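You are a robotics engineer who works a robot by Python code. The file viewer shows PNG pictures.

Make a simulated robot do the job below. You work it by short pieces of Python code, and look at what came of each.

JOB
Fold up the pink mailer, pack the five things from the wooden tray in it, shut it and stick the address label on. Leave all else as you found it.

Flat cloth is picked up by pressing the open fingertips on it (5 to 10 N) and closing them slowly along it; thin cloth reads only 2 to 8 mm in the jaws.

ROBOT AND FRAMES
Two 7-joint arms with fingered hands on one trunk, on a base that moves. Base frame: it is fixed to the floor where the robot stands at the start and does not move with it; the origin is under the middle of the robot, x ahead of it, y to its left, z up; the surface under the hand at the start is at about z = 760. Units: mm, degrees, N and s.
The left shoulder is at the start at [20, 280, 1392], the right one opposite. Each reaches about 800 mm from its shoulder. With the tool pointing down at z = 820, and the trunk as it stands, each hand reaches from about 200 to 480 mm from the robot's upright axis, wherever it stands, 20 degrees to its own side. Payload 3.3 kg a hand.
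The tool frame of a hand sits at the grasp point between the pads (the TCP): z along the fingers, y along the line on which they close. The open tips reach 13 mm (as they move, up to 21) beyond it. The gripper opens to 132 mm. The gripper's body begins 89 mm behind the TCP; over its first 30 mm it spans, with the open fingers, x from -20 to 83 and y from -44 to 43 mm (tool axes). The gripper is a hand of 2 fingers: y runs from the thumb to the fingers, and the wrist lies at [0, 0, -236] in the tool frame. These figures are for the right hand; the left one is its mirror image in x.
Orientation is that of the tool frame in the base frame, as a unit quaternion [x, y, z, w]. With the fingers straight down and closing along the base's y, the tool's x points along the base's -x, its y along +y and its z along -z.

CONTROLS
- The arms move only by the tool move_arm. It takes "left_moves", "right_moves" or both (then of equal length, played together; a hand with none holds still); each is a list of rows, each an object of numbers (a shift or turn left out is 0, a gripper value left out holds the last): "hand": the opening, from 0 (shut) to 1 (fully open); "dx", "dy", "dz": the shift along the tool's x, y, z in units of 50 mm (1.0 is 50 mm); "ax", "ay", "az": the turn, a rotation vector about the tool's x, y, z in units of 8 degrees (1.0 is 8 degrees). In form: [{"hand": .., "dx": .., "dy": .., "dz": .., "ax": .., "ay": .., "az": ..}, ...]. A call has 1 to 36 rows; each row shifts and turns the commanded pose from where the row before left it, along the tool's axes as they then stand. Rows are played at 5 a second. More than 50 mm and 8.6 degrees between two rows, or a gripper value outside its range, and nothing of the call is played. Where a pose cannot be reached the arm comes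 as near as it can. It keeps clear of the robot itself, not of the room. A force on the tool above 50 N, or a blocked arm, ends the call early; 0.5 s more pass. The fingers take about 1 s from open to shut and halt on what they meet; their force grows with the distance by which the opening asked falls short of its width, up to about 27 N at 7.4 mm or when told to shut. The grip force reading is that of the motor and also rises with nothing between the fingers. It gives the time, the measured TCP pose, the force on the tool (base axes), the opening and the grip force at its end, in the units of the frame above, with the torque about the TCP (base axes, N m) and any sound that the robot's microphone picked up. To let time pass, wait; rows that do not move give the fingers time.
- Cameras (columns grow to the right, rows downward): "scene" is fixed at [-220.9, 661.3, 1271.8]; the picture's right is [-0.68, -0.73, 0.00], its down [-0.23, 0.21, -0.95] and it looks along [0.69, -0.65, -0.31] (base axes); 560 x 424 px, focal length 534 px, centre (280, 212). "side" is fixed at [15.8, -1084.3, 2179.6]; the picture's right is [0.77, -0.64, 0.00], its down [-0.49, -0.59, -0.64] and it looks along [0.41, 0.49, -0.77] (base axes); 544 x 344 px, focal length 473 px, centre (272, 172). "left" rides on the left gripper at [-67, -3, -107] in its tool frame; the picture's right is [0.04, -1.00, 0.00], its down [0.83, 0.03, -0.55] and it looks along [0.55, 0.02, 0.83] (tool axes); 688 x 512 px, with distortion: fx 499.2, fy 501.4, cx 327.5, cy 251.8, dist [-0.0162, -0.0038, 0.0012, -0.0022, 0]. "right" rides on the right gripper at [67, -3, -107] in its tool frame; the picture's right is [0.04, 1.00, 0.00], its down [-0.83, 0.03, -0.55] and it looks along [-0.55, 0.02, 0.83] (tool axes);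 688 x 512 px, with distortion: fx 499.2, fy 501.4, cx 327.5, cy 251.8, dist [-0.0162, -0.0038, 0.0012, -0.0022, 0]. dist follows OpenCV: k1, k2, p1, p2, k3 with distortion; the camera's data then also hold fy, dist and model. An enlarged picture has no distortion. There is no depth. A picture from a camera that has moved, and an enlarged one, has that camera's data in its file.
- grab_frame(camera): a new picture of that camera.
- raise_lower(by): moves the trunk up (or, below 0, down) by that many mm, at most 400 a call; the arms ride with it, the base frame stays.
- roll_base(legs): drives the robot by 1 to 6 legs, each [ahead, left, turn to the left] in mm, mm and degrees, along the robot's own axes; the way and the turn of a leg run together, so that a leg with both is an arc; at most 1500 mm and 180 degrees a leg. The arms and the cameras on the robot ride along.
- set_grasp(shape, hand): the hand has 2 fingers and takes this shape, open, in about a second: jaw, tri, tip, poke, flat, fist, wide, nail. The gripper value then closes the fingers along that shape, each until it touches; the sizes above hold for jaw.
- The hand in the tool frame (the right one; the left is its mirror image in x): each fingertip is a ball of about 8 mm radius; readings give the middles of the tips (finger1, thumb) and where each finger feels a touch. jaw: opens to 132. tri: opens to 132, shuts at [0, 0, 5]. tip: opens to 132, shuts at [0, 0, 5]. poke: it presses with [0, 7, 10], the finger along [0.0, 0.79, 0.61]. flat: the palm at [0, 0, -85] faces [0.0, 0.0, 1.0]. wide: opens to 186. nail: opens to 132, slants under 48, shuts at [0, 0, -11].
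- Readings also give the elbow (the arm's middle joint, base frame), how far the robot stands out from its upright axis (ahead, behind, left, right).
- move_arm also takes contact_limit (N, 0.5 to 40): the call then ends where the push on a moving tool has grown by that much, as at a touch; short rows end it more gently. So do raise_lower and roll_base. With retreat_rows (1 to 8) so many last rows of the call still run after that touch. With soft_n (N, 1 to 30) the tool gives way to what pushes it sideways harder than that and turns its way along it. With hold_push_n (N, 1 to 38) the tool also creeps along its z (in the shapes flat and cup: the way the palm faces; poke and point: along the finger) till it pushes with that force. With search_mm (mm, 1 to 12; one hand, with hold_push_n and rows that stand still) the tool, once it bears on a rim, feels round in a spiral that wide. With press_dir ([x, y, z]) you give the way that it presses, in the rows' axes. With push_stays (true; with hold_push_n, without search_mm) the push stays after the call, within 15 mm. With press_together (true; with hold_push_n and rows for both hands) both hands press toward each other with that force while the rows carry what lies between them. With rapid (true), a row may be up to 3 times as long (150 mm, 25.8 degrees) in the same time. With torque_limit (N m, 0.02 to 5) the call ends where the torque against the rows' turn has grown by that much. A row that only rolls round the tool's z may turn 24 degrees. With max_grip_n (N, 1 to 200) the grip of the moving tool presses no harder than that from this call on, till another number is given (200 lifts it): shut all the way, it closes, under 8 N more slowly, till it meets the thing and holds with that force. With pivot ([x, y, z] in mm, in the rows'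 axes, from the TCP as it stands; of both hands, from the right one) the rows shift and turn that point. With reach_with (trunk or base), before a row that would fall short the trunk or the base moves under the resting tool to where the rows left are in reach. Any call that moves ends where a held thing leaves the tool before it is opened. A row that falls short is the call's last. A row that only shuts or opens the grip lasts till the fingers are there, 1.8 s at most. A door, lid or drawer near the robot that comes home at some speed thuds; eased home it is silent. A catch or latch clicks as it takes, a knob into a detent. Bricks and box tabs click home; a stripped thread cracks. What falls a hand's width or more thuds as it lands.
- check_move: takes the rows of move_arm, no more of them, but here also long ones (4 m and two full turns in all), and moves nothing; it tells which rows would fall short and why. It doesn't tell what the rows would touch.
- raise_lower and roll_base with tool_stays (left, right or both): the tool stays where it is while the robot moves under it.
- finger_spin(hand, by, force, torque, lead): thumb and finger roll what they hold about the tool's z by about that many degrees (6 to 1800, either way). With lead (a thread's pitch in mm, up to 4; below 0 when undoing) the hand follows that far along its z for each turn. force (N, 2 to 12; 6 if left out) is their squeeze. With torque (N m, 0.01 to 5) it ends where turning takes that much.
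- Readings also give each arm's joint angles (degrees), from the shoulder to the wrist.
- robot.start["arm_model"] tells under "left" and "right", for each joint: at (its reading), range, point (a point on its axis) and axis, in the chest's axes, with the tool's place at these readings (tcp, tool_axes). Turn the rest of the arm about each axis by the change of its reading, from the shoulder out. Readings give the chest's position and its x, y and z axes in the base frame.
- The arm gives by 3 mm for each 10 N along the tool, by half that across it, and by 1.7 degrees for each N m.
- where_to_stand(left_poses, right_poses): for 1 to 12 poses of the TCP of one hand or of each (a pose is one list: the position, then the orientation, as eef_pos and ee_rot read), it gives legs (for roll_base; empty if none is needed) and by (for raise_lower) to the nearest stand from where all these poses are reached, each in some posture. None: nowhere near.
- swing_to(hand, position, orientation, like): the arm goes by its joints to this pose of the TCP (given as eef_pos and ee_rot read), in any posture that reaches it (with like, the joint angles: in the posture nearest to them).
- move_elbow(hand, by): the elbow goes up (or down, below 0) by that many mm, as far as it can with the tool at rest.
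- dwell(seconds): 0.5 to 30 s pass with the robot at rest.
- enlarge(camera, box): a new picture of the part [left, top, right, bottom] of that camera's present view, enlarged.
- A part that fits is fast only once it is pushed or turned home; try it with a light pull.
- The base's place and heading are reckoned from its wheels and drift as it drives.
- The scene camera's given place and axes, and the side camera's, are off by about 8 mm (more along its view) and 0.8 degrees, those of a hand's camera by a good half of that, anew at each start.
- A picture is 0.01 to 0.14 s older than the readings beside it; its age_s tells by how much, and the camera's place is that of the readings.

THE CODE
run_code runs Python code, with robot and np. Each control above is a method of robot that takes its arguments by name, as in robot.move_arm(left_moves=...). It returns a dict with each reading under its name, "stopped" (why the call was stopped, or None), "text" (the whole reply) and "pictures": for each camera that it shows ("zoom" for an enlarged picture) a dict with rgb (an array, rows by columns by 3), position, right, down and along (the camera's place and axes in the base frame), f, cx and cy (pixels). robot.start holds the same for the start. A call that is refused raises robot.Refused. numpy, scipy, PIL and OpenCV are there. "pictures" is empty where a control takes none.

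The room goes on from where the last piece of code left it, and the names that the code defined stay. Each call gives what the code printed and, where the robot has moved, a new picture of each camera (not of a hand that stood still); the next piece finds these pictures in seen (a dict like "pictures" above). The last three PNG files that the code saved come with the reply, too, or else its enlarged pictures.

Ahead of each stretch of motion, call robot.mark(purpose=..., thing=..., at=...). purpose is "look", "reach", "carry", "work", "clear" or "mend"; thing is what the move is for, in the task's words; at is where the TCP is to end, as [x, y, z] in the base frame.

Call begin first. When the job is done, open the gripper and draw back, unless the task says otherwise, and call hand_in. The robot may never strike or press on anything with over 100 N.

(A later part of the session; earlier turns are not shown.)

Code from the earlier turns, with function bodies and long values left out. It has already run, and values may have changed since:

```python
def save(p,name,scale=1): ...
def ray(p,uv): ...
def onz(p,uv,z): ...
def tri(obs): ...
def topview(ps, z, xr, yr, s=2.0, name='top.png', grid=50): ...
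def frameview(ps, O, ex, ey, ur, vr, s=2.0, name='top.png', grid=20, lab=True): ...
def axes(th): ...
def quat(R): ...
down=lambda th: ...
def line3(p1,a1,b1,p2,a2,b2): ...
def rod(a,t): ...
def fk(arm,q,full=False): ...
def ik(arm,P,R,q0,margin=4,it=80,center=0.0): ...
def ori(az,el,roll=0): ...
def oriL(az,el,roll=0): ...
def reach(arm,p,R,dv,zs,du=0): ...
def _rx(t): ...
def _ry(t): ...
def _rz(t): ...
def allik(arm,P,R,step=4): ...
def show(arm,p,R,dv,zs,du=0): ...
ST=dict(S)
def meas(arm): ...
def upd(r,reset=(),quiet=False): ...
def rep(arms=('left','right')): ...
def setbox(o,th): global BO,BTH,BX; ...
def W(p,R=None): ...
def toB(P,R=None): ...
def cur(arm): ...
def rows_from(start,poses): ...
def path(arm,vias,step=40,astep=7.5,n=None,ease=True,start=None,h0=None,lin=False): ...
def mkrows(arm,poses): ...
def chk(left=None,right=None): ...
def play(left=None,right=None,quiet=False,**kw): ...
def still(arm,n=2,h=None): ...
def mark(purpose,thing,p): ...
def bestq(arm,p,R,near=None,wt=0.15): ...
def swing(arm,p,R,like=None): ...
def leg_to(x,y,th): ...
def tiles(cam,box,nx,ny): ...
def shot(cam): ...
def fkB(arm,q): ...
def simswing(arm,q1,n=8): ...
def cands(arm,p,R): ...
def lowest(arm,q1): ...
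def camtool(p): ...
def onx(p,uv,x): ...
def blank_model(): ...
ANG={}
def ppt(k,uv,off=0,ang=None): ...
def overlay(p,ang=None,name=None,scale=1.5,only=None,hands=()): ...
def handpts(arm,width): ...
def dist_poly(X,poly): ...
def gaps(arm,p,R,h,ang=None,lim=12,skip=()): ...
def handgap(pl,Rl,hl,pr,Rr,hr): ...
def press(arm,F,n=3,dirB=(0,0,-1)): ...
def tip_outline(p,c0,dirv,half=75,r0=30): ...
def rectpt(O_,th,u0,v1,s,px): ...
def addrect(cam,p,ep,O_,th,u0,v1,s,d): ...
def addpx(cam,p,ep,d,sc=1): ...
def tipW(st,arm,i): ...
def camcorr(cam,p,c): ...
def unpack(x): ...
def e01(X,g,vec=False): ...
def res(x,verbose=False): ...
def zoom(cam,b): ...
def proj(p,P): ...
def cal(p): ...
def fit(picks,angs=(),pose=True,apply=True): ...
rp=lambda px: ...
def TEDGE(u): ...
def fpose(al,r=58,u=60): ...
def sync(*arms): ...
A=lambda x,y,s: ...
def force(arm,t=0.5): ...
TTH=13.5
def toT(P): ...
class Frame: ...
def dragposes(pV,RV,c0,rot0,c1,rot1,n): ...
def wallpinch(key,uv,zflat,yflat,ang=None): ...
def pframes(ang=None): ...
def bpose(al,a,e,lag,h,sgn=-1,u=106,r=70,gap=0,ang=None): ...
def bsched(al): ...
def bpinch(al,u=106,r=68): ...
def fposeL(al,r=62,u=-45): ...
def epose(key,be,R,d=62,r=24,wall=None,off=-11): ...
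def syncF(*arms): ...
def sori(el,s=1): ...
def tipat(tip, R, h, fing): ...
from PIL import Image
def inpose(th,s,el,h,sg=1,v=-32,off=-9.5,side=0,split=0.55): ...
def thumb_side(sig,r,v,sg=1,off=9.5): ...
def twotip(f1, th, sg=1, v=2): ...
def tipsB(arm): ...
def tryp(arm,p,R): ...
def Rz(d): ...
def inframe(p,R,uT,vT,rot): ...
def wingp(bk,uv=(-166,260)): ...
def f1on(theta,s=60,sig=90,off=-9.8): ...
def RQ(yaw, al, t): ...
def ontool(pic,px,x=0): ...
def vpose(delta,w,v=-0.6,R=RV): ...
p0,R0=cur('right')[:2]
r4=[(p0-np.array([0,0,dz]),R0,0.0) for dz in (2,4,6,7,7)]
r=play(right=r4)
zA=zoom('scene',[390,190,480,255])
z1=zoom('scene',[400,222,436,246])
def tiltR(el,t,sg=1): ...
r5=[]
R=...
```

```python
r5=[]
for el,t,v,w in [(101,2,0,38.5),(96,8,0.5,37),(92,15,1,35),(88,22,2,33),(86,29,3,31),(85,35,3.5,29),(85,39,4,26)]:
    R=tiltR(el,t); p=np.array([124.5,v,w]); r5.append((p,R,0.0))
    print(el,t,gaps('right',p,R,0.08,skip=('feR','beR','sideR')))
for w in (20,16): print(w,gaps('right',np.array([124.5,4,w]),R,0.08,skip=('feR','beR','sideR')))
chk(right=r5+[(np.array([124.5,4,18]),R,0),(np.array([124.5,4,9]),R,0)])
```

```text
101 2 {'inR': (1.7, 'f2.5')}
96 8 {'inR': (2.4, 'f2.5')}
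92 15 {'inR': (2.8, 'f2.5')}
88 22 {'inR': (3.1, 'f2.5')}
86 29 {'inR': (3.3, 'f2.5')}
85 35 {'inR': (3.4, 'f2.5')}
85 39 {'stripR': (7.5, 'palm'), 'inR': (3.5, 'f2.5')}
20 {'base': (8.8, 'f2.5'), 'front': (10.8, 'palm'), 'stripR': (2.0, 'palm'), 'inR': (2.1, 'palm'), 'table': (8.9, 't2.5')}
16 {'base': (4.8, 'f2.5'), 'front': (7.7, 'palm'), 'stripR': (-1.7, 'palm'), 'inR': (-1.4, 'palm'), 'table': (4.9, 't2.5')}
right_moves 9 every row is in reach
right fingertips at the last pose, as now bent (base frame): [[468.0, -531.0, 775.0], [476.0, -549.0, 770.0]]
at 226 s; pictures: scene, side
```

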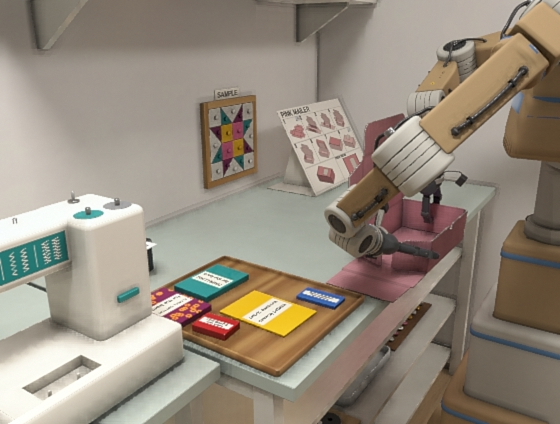

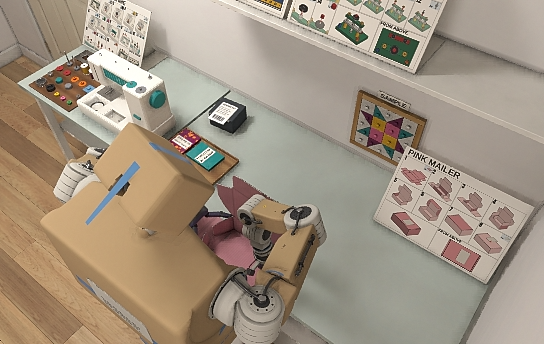

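```python
c0=toT(BO)[:2]; rot0=BTH-TTH; c1=np.array([-10,73.]); rot1=11.5
pLc,RLc=cur('left')[:2]
n=7; pl=[]; pr=[]
pl.append((pLc,RLc,0.935)); pr.append((np.array([123,0,34.]),sori(103),0.0))
for i in range(n+1):
    t=i/n; s=t*t*(3-2*t); c=c0+(c1-c0)*s; ro=rot0+(rot1-rot0)*s
    pl.append((*inframe(pLc,RLc,c[0],c[1],ro),0.935))
    pr.append((*inframe([123.5,0,39.3+0.8*s],sori(102-10*t),c[0],c[1],ro),0.0))
for a_,b_ in zip(pl,pr): print(np.round(a_[0]),np.round(b_[0]))
chk(left=pl,right=pr)
```

```text
[-115.    0.   41.] [123.   0.  34.]
[-115.    0.   41.] [124.   0.  39.]
[-115.    0.   41.] [124.   3.  39.]
[-113.    1.   41.] [126.  11.  39.]
[-110.    1.   41.] [128.  22.  40.]
[-107.    2.   41.] [130.  33.  40.]
[-104.    2.   41.] [131.  44.  40.]
[-102.    3.   41.] [132.  52.  40.]
[-101.    3.   41.] [132.  55.  40.]
left_moves 9 every row is in reach
left fingertips at the last pose, as now bent (base frame): [[505.0, -271.0, 807.0], [334.0, -350.0, 807.0]]
right_moves 9 every row is in reach
right fingertips at the last pose, as now bent (base frame): [[520.0, -528.0, 806.0], [528.0, -546.0, 802.0]]
at 226 s; pictures: scene, side
```

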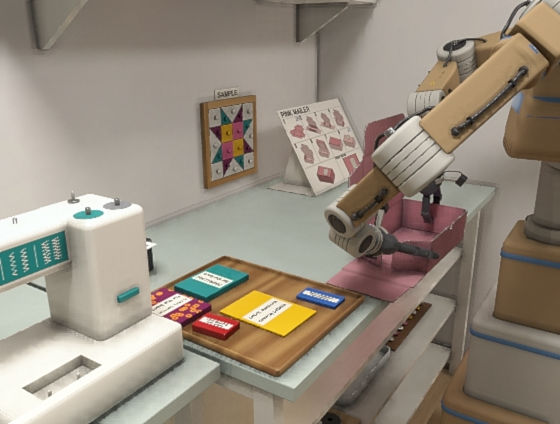

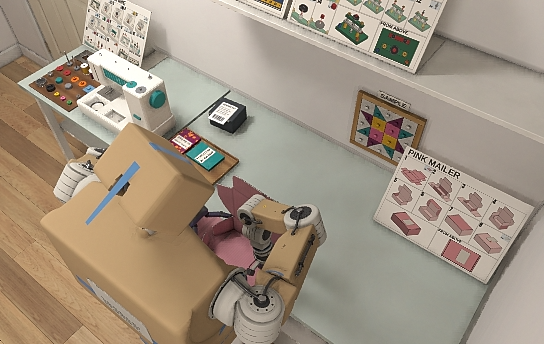

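```python
mark('carry','pink mailer',pr[-1][0])
r=play(left=pl,right=pr)
with Frame(c1[0],c1[1],rot1): o_,t_=BO.copy(),BTH
setbox(o_,t_)
rep(); print(r['stopped'],tipsB('right'),ST['right_touch'],tipsB('left'),ST['left_touch'])
pL=shot('left'); pR=shot('right'); zA=zoom('scene',[330,170,480,310]); overlay(zA,name='o1.png',scale=2); overlay(pR,name='o2.png'); overlay(pL,name='o3.png')
```

```text
left joints allow a turn about the tool's z of: [320.0, -90.0]|right joints allow a turn about the tool's z of: [110.0, -260.0]
left t 228.9 box [-112.3    1.2   41.9] cmd-meas [-3.1 -0.9 -1. ] ang 0.3 F [-1.3 -0.5 -0.2] w 170.5 g 0.5 q [ 27  46 -75  87 -18  23 116]
right t 228.9 box [122.6  -1.2  42.9] cmd-meas [ 0.9  1.2 -2.8] ang 0.3 F [ 0.4  0.1 -0.3] w 15.8 g 26.9 q [  82    4 -118   84  -62   -7   70]
None [array([117.8,  -0.7,  41.6]), array([136.5,  -1. ,  40.4])] [[-0.1, 0.5, 1.1], [0.6, -8.9, 3.0]] [array([-118.7,   94.1,   44.9]), array([-120. ,  -93.8,   45. ])] [[-0.7, 83.8, -10.3], [-0.8, -85.9, -11.2]]
at 229 s; pictures: scene, right, left, side, o1.png, o2.png, o3.png
```

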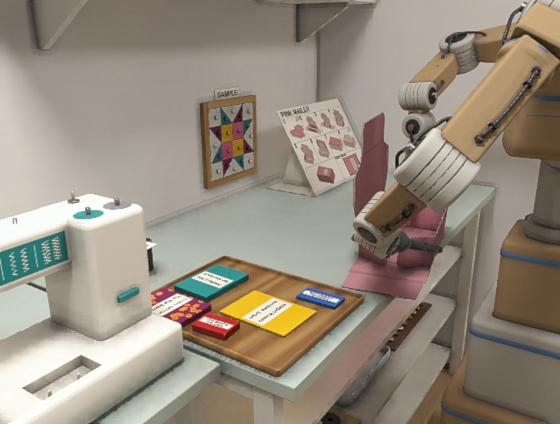

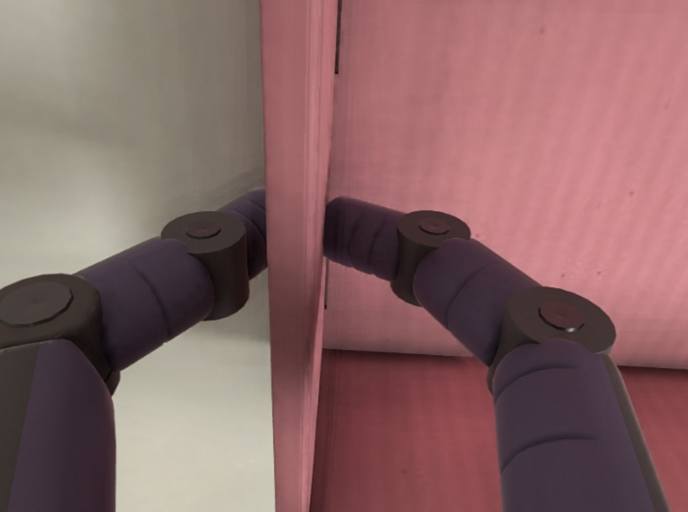

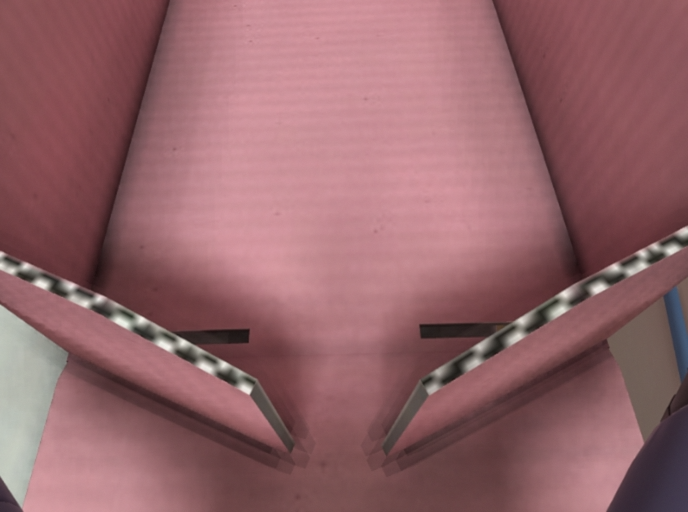

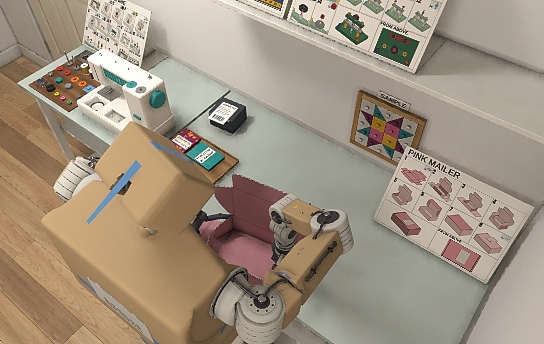

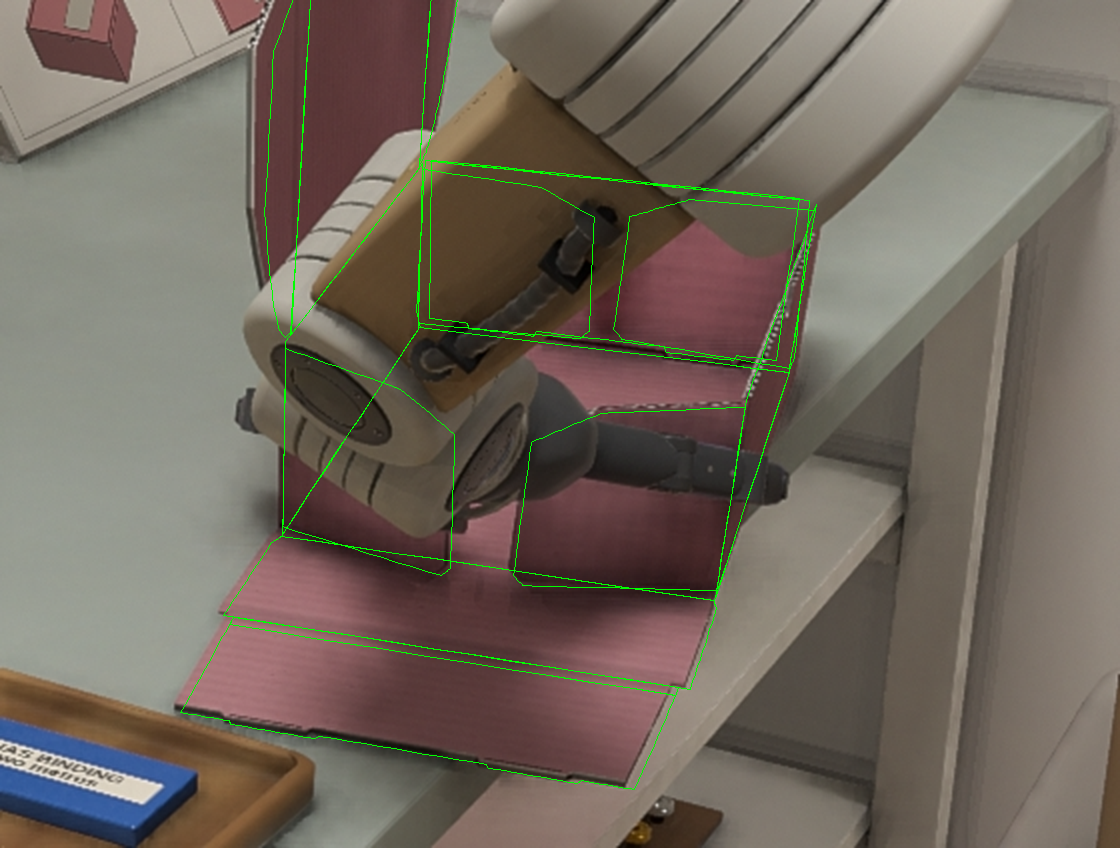

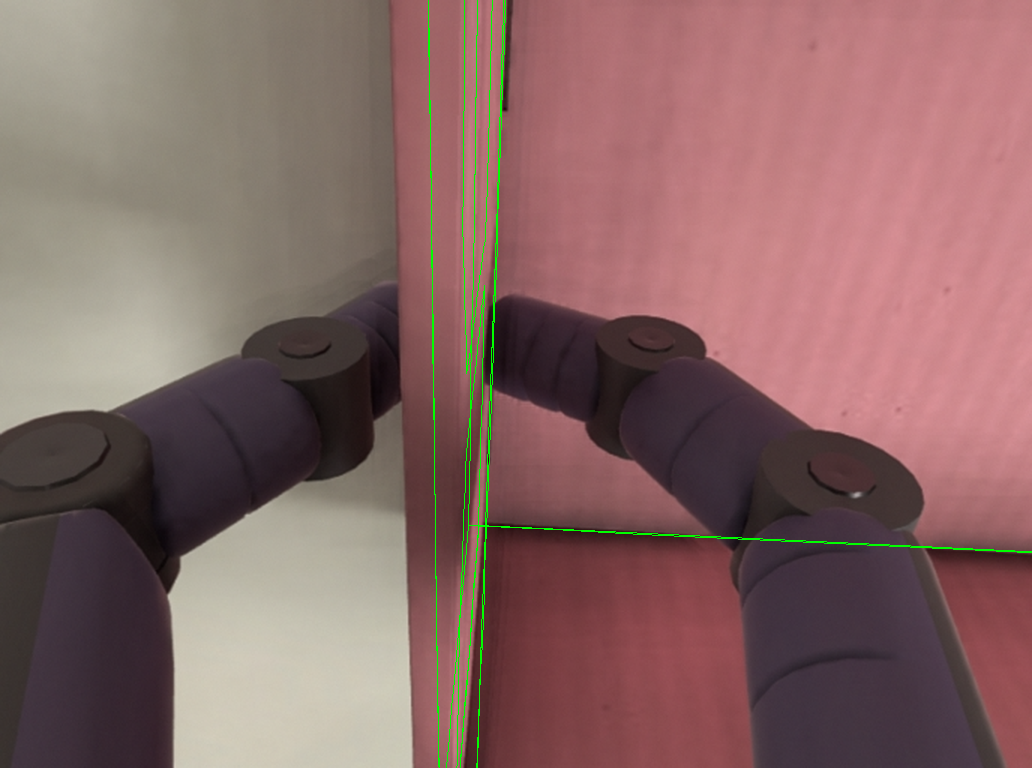

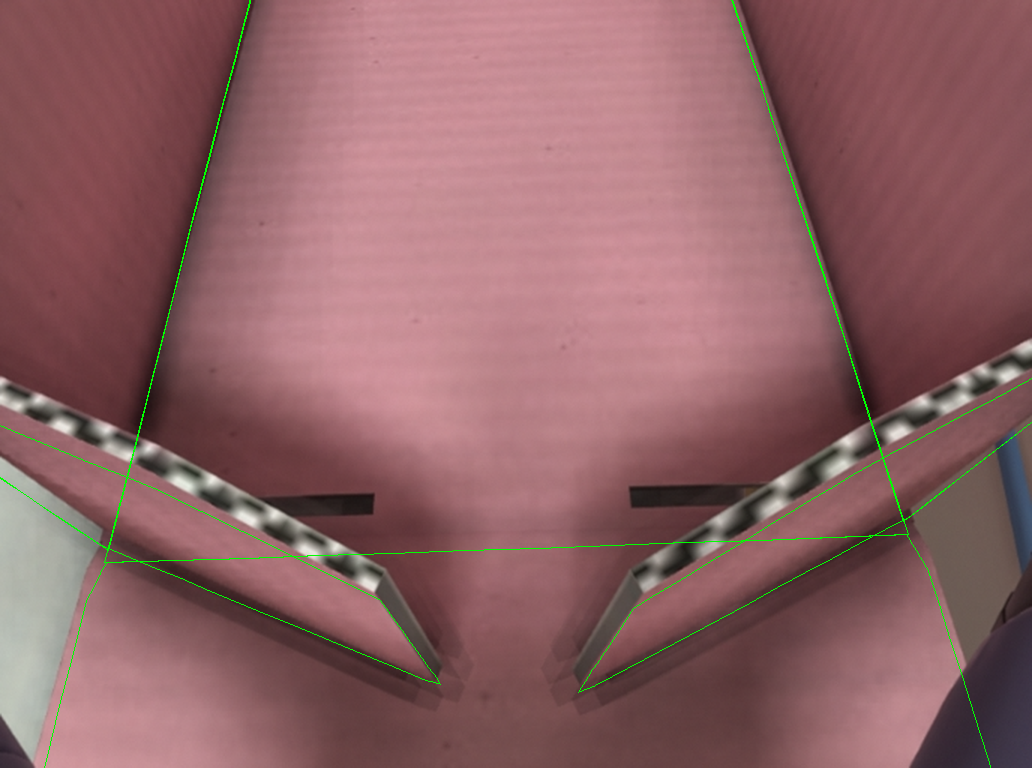

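```python
setbox(BO+BX@np.array([2.3,0.5,0]),BTH); sync('right'); print(cur('right')[0])
r5=[]
for el,t,u,v,w in [(91,4,121.5,-1,40),(90,11,123,0,37.5),(89,18,124,1,35),(88,25,124.5,2,33),(88,32,124.5,3,31),(88,38,124.5,4,29),(88,42,124.5,5,26.5)]:
    R=tiltR(el,t); r5.append((np.array([u,v,w]),R,0.0))
for w in (26.5,22,19): print(w,gaps('right',np.array([124.5,5,w]),R,0.08,skip=('feR','beR','sideR')))
chk(right=r5+[(np.array([124.5,5,10.]),R,0)])
```

```text
[120.30656272  -1.66114489  42.9       ]
26.5 {'front': (10.8, 'palm'), 'stripR': (3.0, 'palm'), 'inR': (3.0, 'palm')}
22 {'base': (10.3, 'f2.5'), 'front': (7.1, 'palm'), 'stripR': (-1.3, 'palm'), 'inR': (-1.3, 'palm'), 'table': (11.6, 't2.5')}
19 {'base': (7.3, 'f2.5'), 'front': (4.8, 'palm'), 'stripR': (-4.2, 'palm'), 'inR': (-4.2, 'palm'), 'table': (8.6, 't2.5')}
right_moves 8 every row is in reach
right fingertips at the last pose, as now bent (base frame): [[528.0, -528.0, 771.0], [537.0, -544.0, 769.0]]
at 229 s; pictures: scene, side
```

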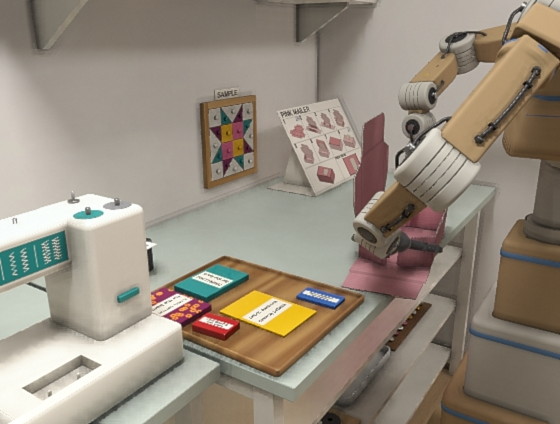

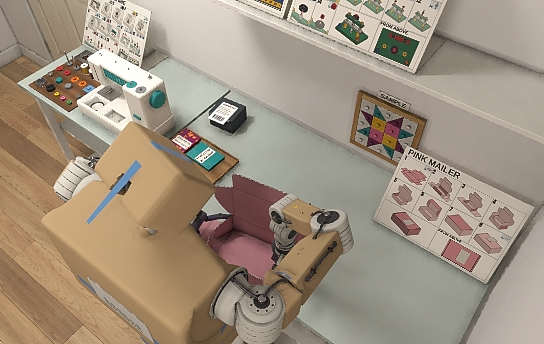

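```python
r5=[]
for el,t,u,v,w in [(91,4,121.5,-1,40),(90,11,123,1,37.5),(89,18,124,3,35),(88,25,124.5,5,33),(88,32,124.5,7,31),(88,38,124.5,8,28.5),(88,42,124.5,9,25.5)]:
    R=tiltR(el,t); r5.append((np.array([u,v,w]),R,0.0))
mark('work','press the right tabs of the pink mailer into their slots',[124.5,9,20])
r=play(right=r5,max_grip_n=7)
rep(); print(r['stopped'],tipsB('right'),ST['right_touch'],ST['right_moment'],ST['left_touch'])
pR=shot('right'); zA=zoom('scene',[400,170,480,250]); overlay(zA,name='o1.png',scale=2); zD=zoom('side',[230,230,320,300]); overlay(zD,name='o2.png',scale=2)
```

```text
STOPPED: stopped in row 7 (left hand): the held thing left the tool; the commanded pose is now the measured one
right joints allow a turn about the tool's z of: [290.0, -260.0]|stopped in row 7 (left hand): the held thing left the tool; the commanded pose is now the measured one
left t 230.6 box [-114.2    1.    41.8] cmd-meas [-3.4 -1.2 -0.9] ang 0.3 F [-0.2  0.8  0.6] w 174.7 g 0.2 q [ 27  46 -75  87 -18  23 116]
right t 230.6 box [124.9   7.5  31.8] cmd-meas [0. 0. 0.] ang 0.0 F [ 0.4 -0.1  0.1] w 14.4 g 7.3 q [  75   15 -126  107  -40  -54   68]
stopped in row 7 (left hand): the held thing left the tool; the commanded pose is now the measured one [array([118.8,   7.6,  31.5]), array([141.1,  10.6,  28.1])] [[0.4, 0.1, 1.0], [0.0, -8.8, 3.6]] [-0.03, 0.0, -0.01] [[-0.7, 83.8, -10.3], [-0.8, -85.9, -11.2]]
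at 231 s; pictures: scene, right, left, side, o1.png, o2.png
```

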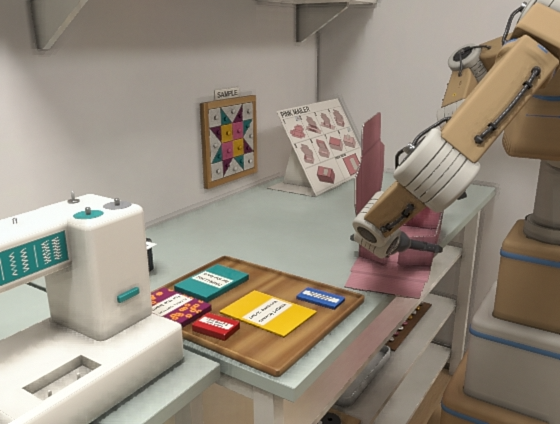

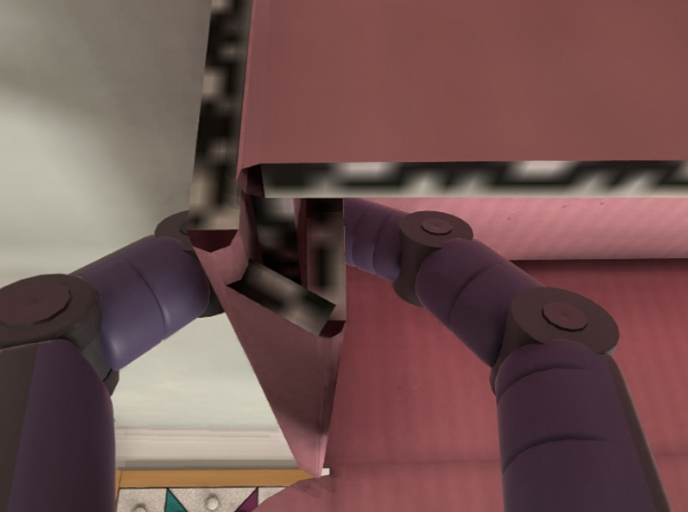

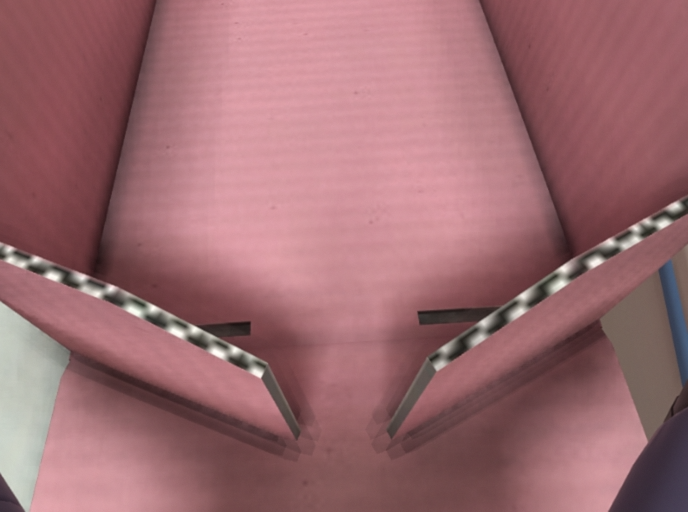

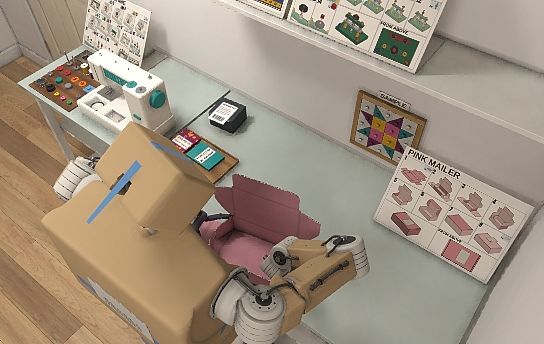

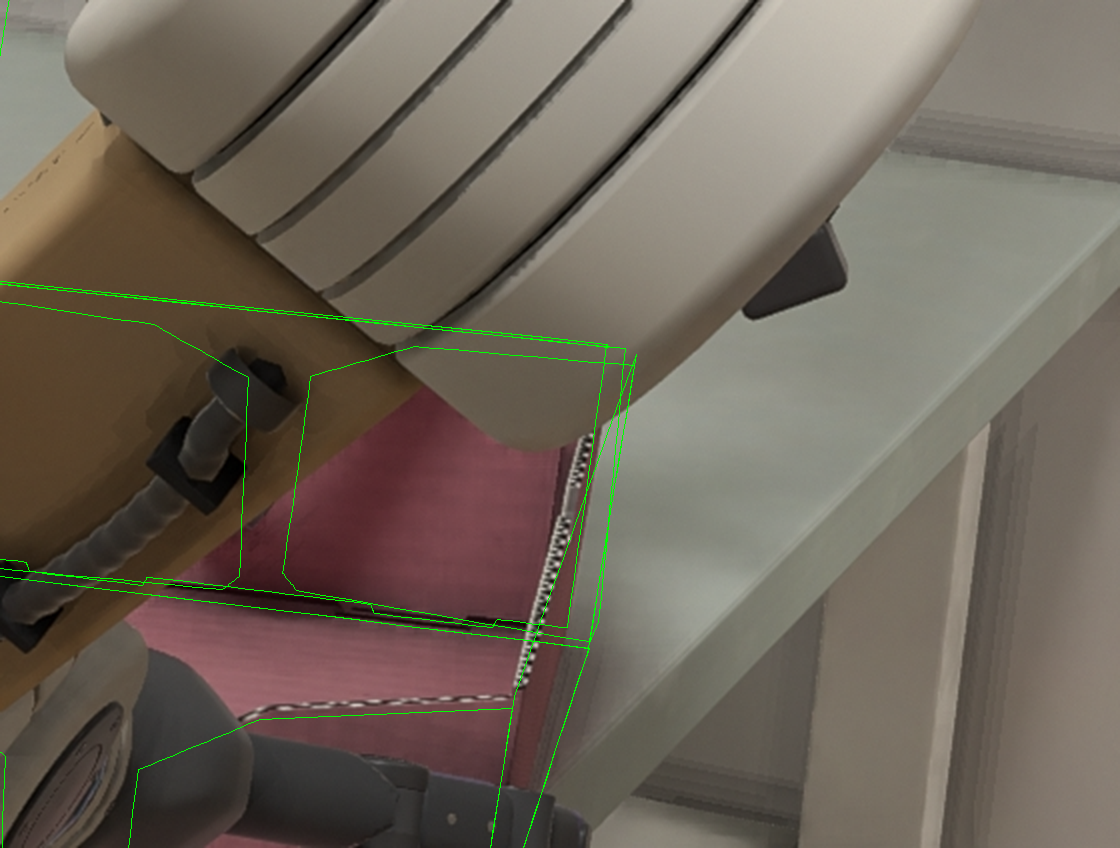

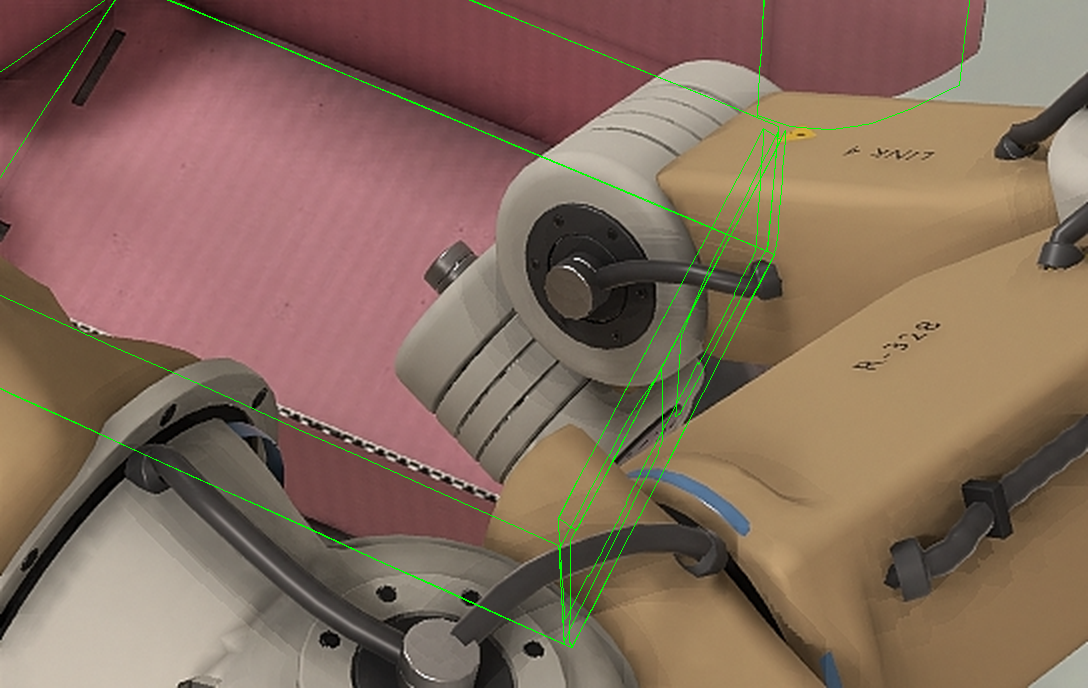

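```python
sync('left','right')
pL=shot('left'); zB=zoom('scene',[330,170,480,310])
picks=[(pL,(250,329),'base',(-121.9,27.5)),(pL,(418,318),'base',(-121.9,-27.5)),(pL,(70,352),'base',(-127,81.3)),(pL,(601,321),'base',(-127,-81.3)),(zD,A(98,67,2),'base',(-121.9,43.3)),(zA,A(405,612,2),'base',(121.9,-43.3)),(pR,(256,164),'front',(125.7,-159.8),-1.8),(pR,(212,231),'sideR',(207.3,-83),-0.9),(pR,(600,176),'front',(100,-159.8),-0.9)][:8]
fit(picks,angs=('front',),pose=True,apply=True)
print(toT(BO),BTH-TTH)
rep(); print(tipsB('right'),tipsB('left')); print(np.round(cur('right')[1],3))
overlay(pR,name='o1.png'); overlay(pL,name='o2.png'); overlay(zB,name='o3.png',scale=2)
```

```text
shift [4.9 3.8 1.8] {'front': 87.2} res [1.4 0.6 1.5 1.6 1.7 2.7 0.1 1.1]
[-3.82704068 78.65240086  0.        ] 13.302069794061296
left t 230.6 box [-119.1    1.    41.8] cmd-meas [0. 0. 0.] ang 0.0 F [-0.2  0.8  0.6] w 174.7 g 0.2 q [ 27  46 -75  87 -18  23 116]
right t 230.6 box [120.1  -0.   31.8] cmd-meas [0. 0. 0.] ang 0.0 F [ 0.4 -0.1  0.1] w 14.4 g 7.3 q [  75   15 -126  107  -40  -54   68]
[array([114. ,   0.3,  31.5]), array([136.4,   2.5,  28.1])] [array([-122.9,   96.9,   45.2]), array([-129.8,  -93.8,   44.9])]
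[[-0.031 -0.999 -0.028]
 [-0.866  0.012  0.501]
 [-0.5    0.039 -0.865]]
at 231 s; pictures: o1.png, o2.png, o3.png
```

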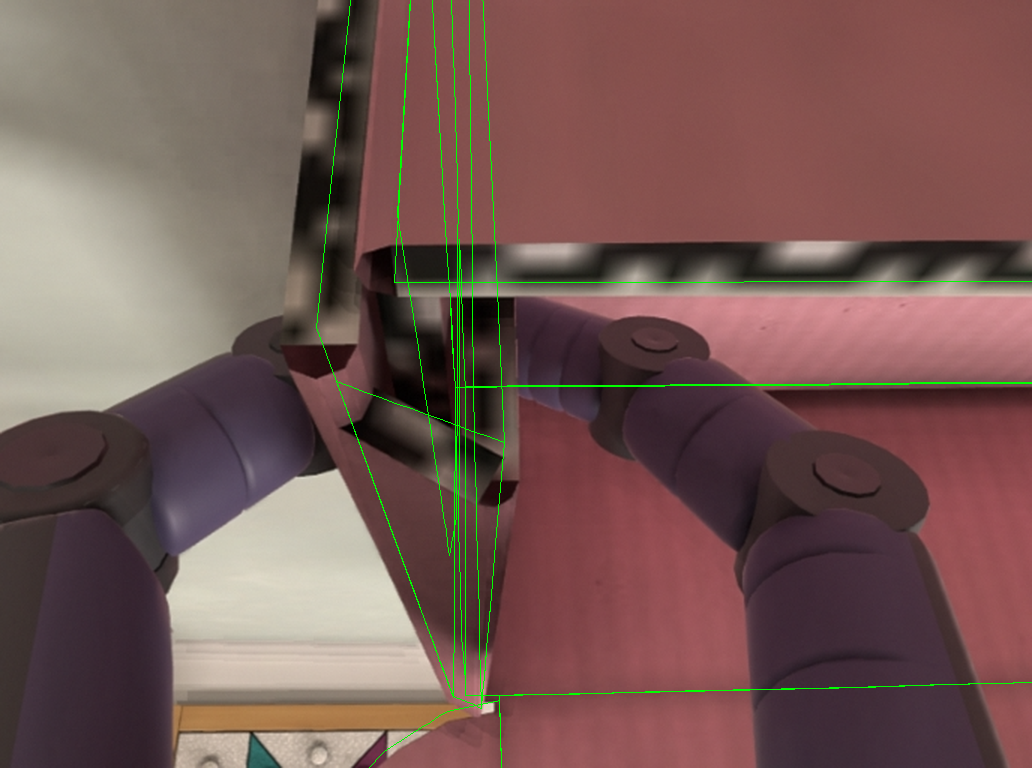

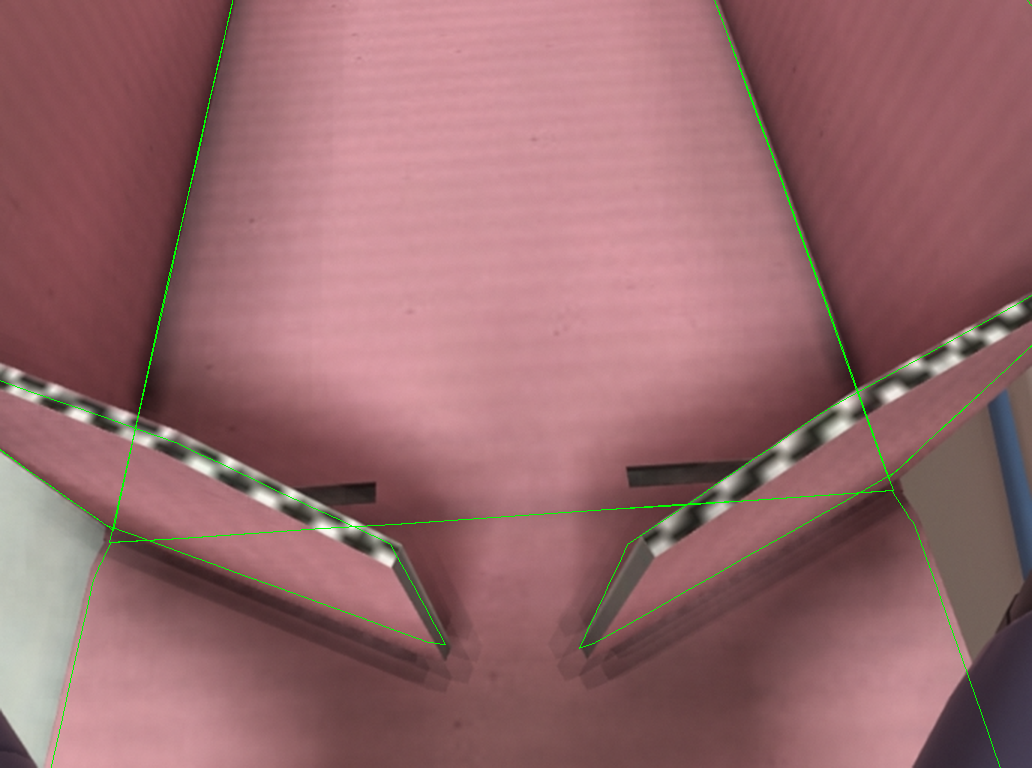

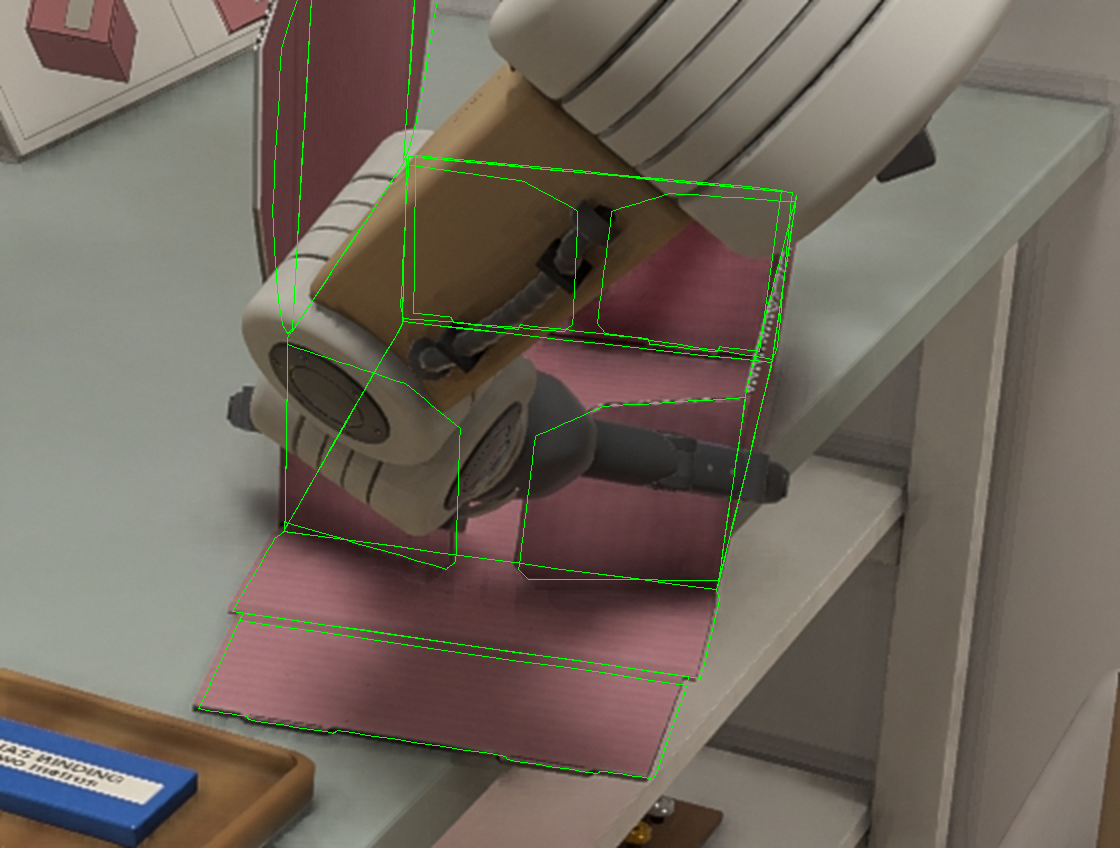

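```python
p0,R0=cur('right')[:2]
r5=[]
for dt,w in [(5,29.5),(10,26.5),(11,23.5),(11,21),(11,18.5),(11,16.5)]:
    R=rod(np.array([1.,0,0]),np.radians(dt))@R0; r5.append((np.array([p0[0],p0[1]+0.5,w]),R,0.0))
print(gaps('right',np.array([p0[0],0.5,21]),R,0.08,skip=('feR','beR','sideR')))
r=play(right=r5,max_grip_n=9)
rep(); print(r['stopped'],tipsB('right'),ST['right_touch'],ST['right_moment'])
pR=shot('right'); zA=zoom('scene',[400,205,450,243]); Image.fromarray(np.clip(zA['rgb']*1.5,0,255).astype('uint8')).resize((1120,848),Image.BICUBIC).save('z1.png')
```

```text
{'base': (9.1, 't2.5'), 'front': (5.0, 'palm'), 'stripR': (-2.0, 'palm'), 'inR': (-2.0, 'palm'), 'table': (10.4, 't2.5')}
right joints allow a turn about the tool's z of: [280.0, -240.0]
left t 232.1 box [-119.1    0.3   42. ] cmd-meas [ 0.   0.7 -0.2] ang 0.2 F [ 1.1 -0.8 -0.2] w 174.7 g 0.1 q [ 27  46 -75  86 -18  23 116]
right t 232.1 box [120.2   2.4  19.3] cmd-meas [-0.1 -1.9 -2.8] ang 0.4 F [ 0.2 -0.8 12.9] w 12.9 g 8.5 q [  73   12 -141  106  -10  -68   53]
None [array([114.1,   2.8,  19. ]), array([134.3,   5.5,  15.4])] [[0.2, 0.4, 1.2], [-0.2, -8.6, 3.9]] [-0.13, 0.12, -0.07]
at 232 s; pictures: scene, right, side, z1.png
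```

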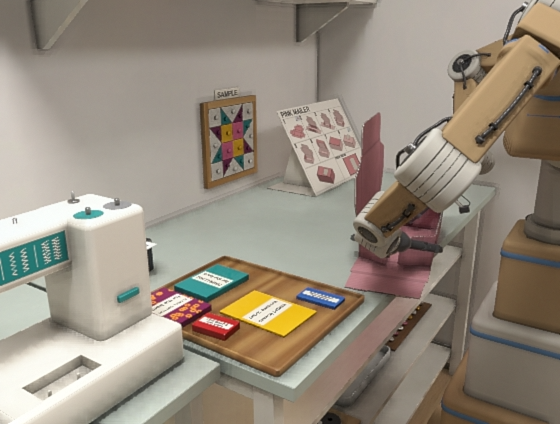

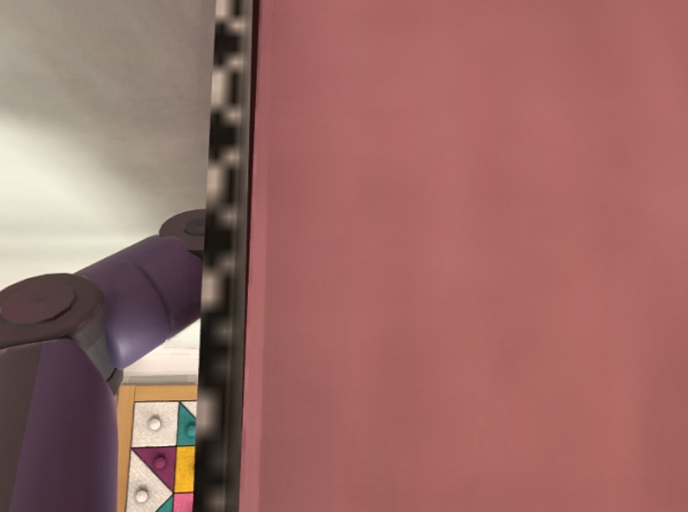

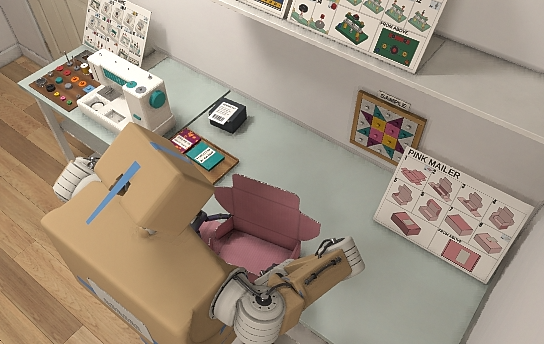

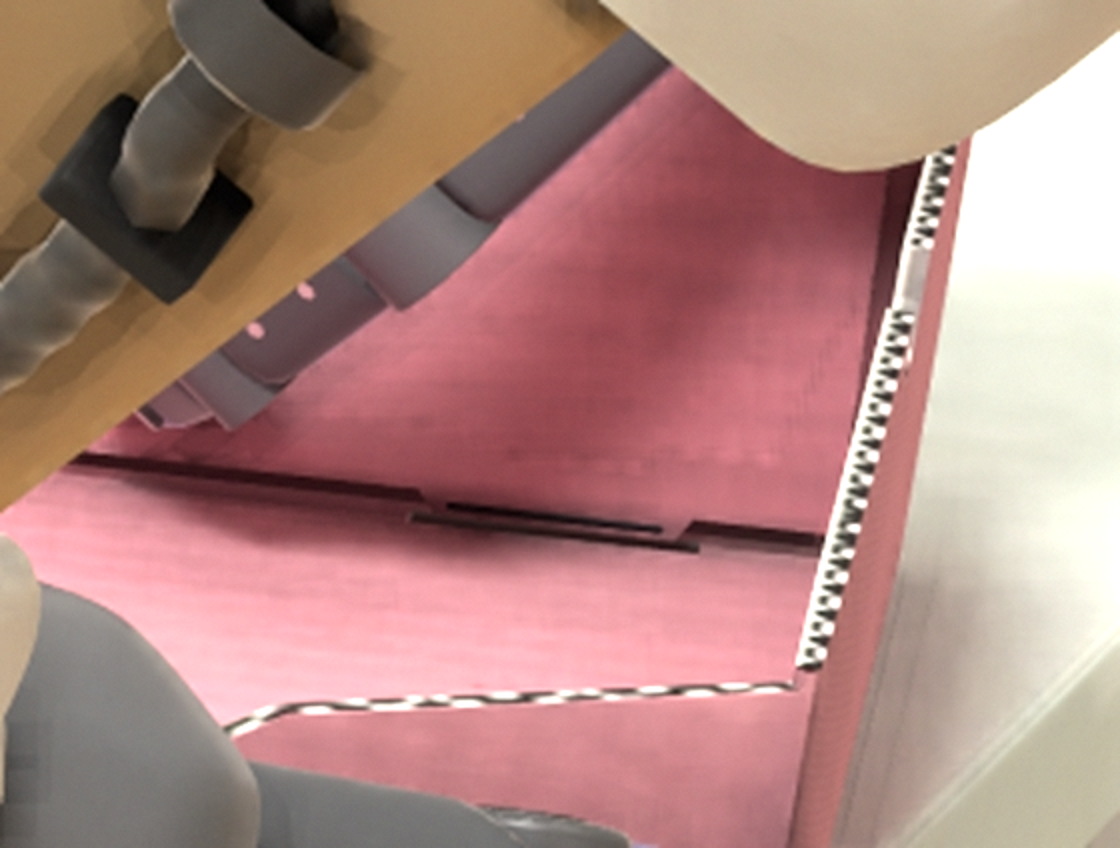

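```python
import inspect
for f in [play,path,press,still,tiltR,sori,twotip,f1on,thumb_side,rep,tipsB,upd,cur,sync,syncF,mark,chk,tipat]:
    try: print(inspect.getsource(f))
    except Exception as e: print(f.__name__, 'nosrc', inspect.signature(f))
print(rep(['left','right']) if False else '')
```

```text
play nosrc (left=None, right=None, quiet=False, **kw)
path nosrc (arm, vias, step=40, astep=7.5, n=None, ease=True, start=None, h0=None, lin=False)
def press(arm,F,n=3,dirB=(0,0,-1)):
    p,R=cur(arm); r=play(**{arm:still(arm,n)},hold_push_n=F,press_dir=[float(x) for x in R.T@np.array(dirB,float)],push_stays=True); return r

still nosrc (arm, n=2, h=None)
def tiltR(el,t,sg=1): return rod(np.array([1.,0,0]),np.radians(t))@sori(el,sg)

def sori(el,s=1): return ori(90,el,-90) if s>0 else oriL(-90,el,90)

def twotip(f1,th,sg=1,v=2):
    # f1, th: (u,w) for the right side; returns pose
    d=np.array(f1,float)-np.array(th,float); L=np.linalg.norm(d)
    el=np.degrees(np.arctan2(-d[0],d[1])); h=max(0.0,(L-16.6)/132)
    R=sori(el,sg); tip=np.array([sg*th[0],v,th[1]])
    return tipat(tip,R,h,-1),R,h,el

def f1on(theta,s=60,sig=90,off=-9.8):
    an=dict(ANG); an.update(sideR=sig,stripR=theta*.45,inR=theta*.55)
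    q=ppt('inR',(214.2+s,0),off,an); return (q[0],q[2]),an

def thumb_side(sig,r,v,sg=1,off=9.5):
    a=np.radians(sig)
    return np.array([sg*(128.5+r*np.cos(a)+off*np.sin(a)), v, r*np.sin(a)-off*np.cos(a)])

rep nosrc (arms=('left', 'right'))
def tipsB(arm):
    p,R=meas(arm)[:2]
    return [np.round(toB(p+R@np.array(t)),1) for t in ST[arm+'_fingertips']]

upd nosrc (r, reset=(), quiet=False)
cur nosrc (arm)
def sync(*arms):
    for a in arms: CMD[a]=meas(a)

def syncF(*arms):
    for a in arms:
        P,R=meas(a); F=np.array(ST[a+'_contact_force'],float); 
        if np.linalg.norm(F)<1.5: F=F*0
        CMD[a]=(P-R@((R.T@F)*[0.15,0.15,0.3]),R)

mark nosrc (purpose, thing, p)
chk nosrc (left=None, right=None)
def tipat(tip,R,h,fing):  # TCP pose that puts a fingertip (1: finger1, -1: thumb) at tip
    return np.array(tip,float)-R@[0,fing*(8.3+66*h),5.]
at 232 s; pictures: none, as the robot has not moved
```

```python
rep()
from PIL import Image
ps={c:shot(c) for c in ['scene','side','left','right']}
print({c:(type(p), list(p.keys()) if isinstance(p,dict) else None) for c,p in ps.items()})
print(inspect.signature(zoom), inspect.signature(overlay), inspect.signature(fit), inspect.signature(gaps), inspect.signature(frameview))
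print(ANG, BO, BTH)
print(ST.keys())
im=Image.new('RGB',(688*2,512+424))
im.paste(Image.fromarray(ps['left']['rgb']),(0,0)); im.paste(Image.fromarray(ps['right']['rgb']),(688,0))
im.paste(Image.fromarray(ps['scene']['rgb']),(0,512)); im.paste(Image.fromarray(ps['side']['rgb']),(688,512))
im.save('all.png')
```

```text
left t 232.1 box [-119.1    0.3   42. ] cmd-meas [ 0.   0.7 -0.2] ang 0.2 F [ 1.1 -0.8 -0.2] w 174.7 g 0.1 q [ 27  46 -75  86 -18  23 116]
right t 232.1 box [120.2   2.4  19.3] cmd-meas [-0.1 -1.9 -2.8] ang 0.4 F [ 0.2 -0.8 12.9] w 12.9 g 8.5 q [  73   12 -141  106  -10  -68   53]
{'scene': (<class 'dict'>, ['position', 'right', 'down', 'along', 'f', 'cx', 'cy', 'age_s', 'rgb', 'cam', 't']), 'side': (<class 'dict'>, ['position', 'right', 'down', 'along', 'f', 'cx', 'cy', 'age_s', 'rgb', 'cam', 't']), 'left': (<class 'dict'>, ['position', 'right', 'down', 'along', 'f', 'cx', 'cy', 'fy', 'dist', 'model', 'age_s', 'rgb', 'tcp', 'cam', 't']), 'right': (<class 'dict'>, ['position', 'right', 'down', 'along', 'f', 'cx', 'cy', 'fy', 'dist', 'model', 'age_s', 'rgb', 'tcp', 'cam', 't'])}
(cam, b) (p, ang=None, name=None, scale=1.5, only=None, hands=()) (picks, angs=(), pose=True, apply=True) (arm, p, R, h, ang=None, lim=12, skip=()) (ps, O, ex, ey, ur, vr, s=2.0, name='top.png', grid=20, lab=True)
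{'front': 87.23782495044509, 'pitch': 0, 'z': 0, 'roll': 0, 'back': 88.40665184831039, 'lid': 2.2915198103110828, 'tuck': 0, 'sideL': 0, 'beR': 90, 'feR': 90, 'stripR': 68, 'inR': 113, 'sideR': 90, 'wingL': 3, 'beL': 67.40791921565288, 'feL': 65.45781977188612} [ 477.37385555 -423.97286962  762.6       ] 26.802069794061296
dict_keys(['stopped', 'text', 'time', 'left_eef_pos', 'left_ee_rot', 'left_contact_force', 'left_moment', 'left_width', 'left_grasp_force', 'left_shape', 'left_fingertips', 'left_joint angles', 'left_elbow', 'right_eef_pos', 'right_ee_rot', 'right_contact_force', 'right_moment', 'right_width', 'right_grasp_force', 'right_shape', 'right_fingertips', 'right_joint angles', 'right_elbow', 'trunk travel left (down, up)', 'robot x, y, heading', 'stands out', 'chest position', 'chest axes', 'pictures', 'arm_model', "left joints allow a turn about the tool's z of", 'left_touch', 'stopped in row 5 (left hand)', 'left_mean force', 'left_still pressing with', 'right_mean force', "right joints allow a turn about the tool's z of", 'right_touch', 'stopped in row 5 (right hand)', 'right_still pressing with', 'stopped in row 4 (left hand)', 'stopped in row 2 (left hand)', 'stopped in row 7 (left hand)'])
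at 232 s; pictures: all.png
```

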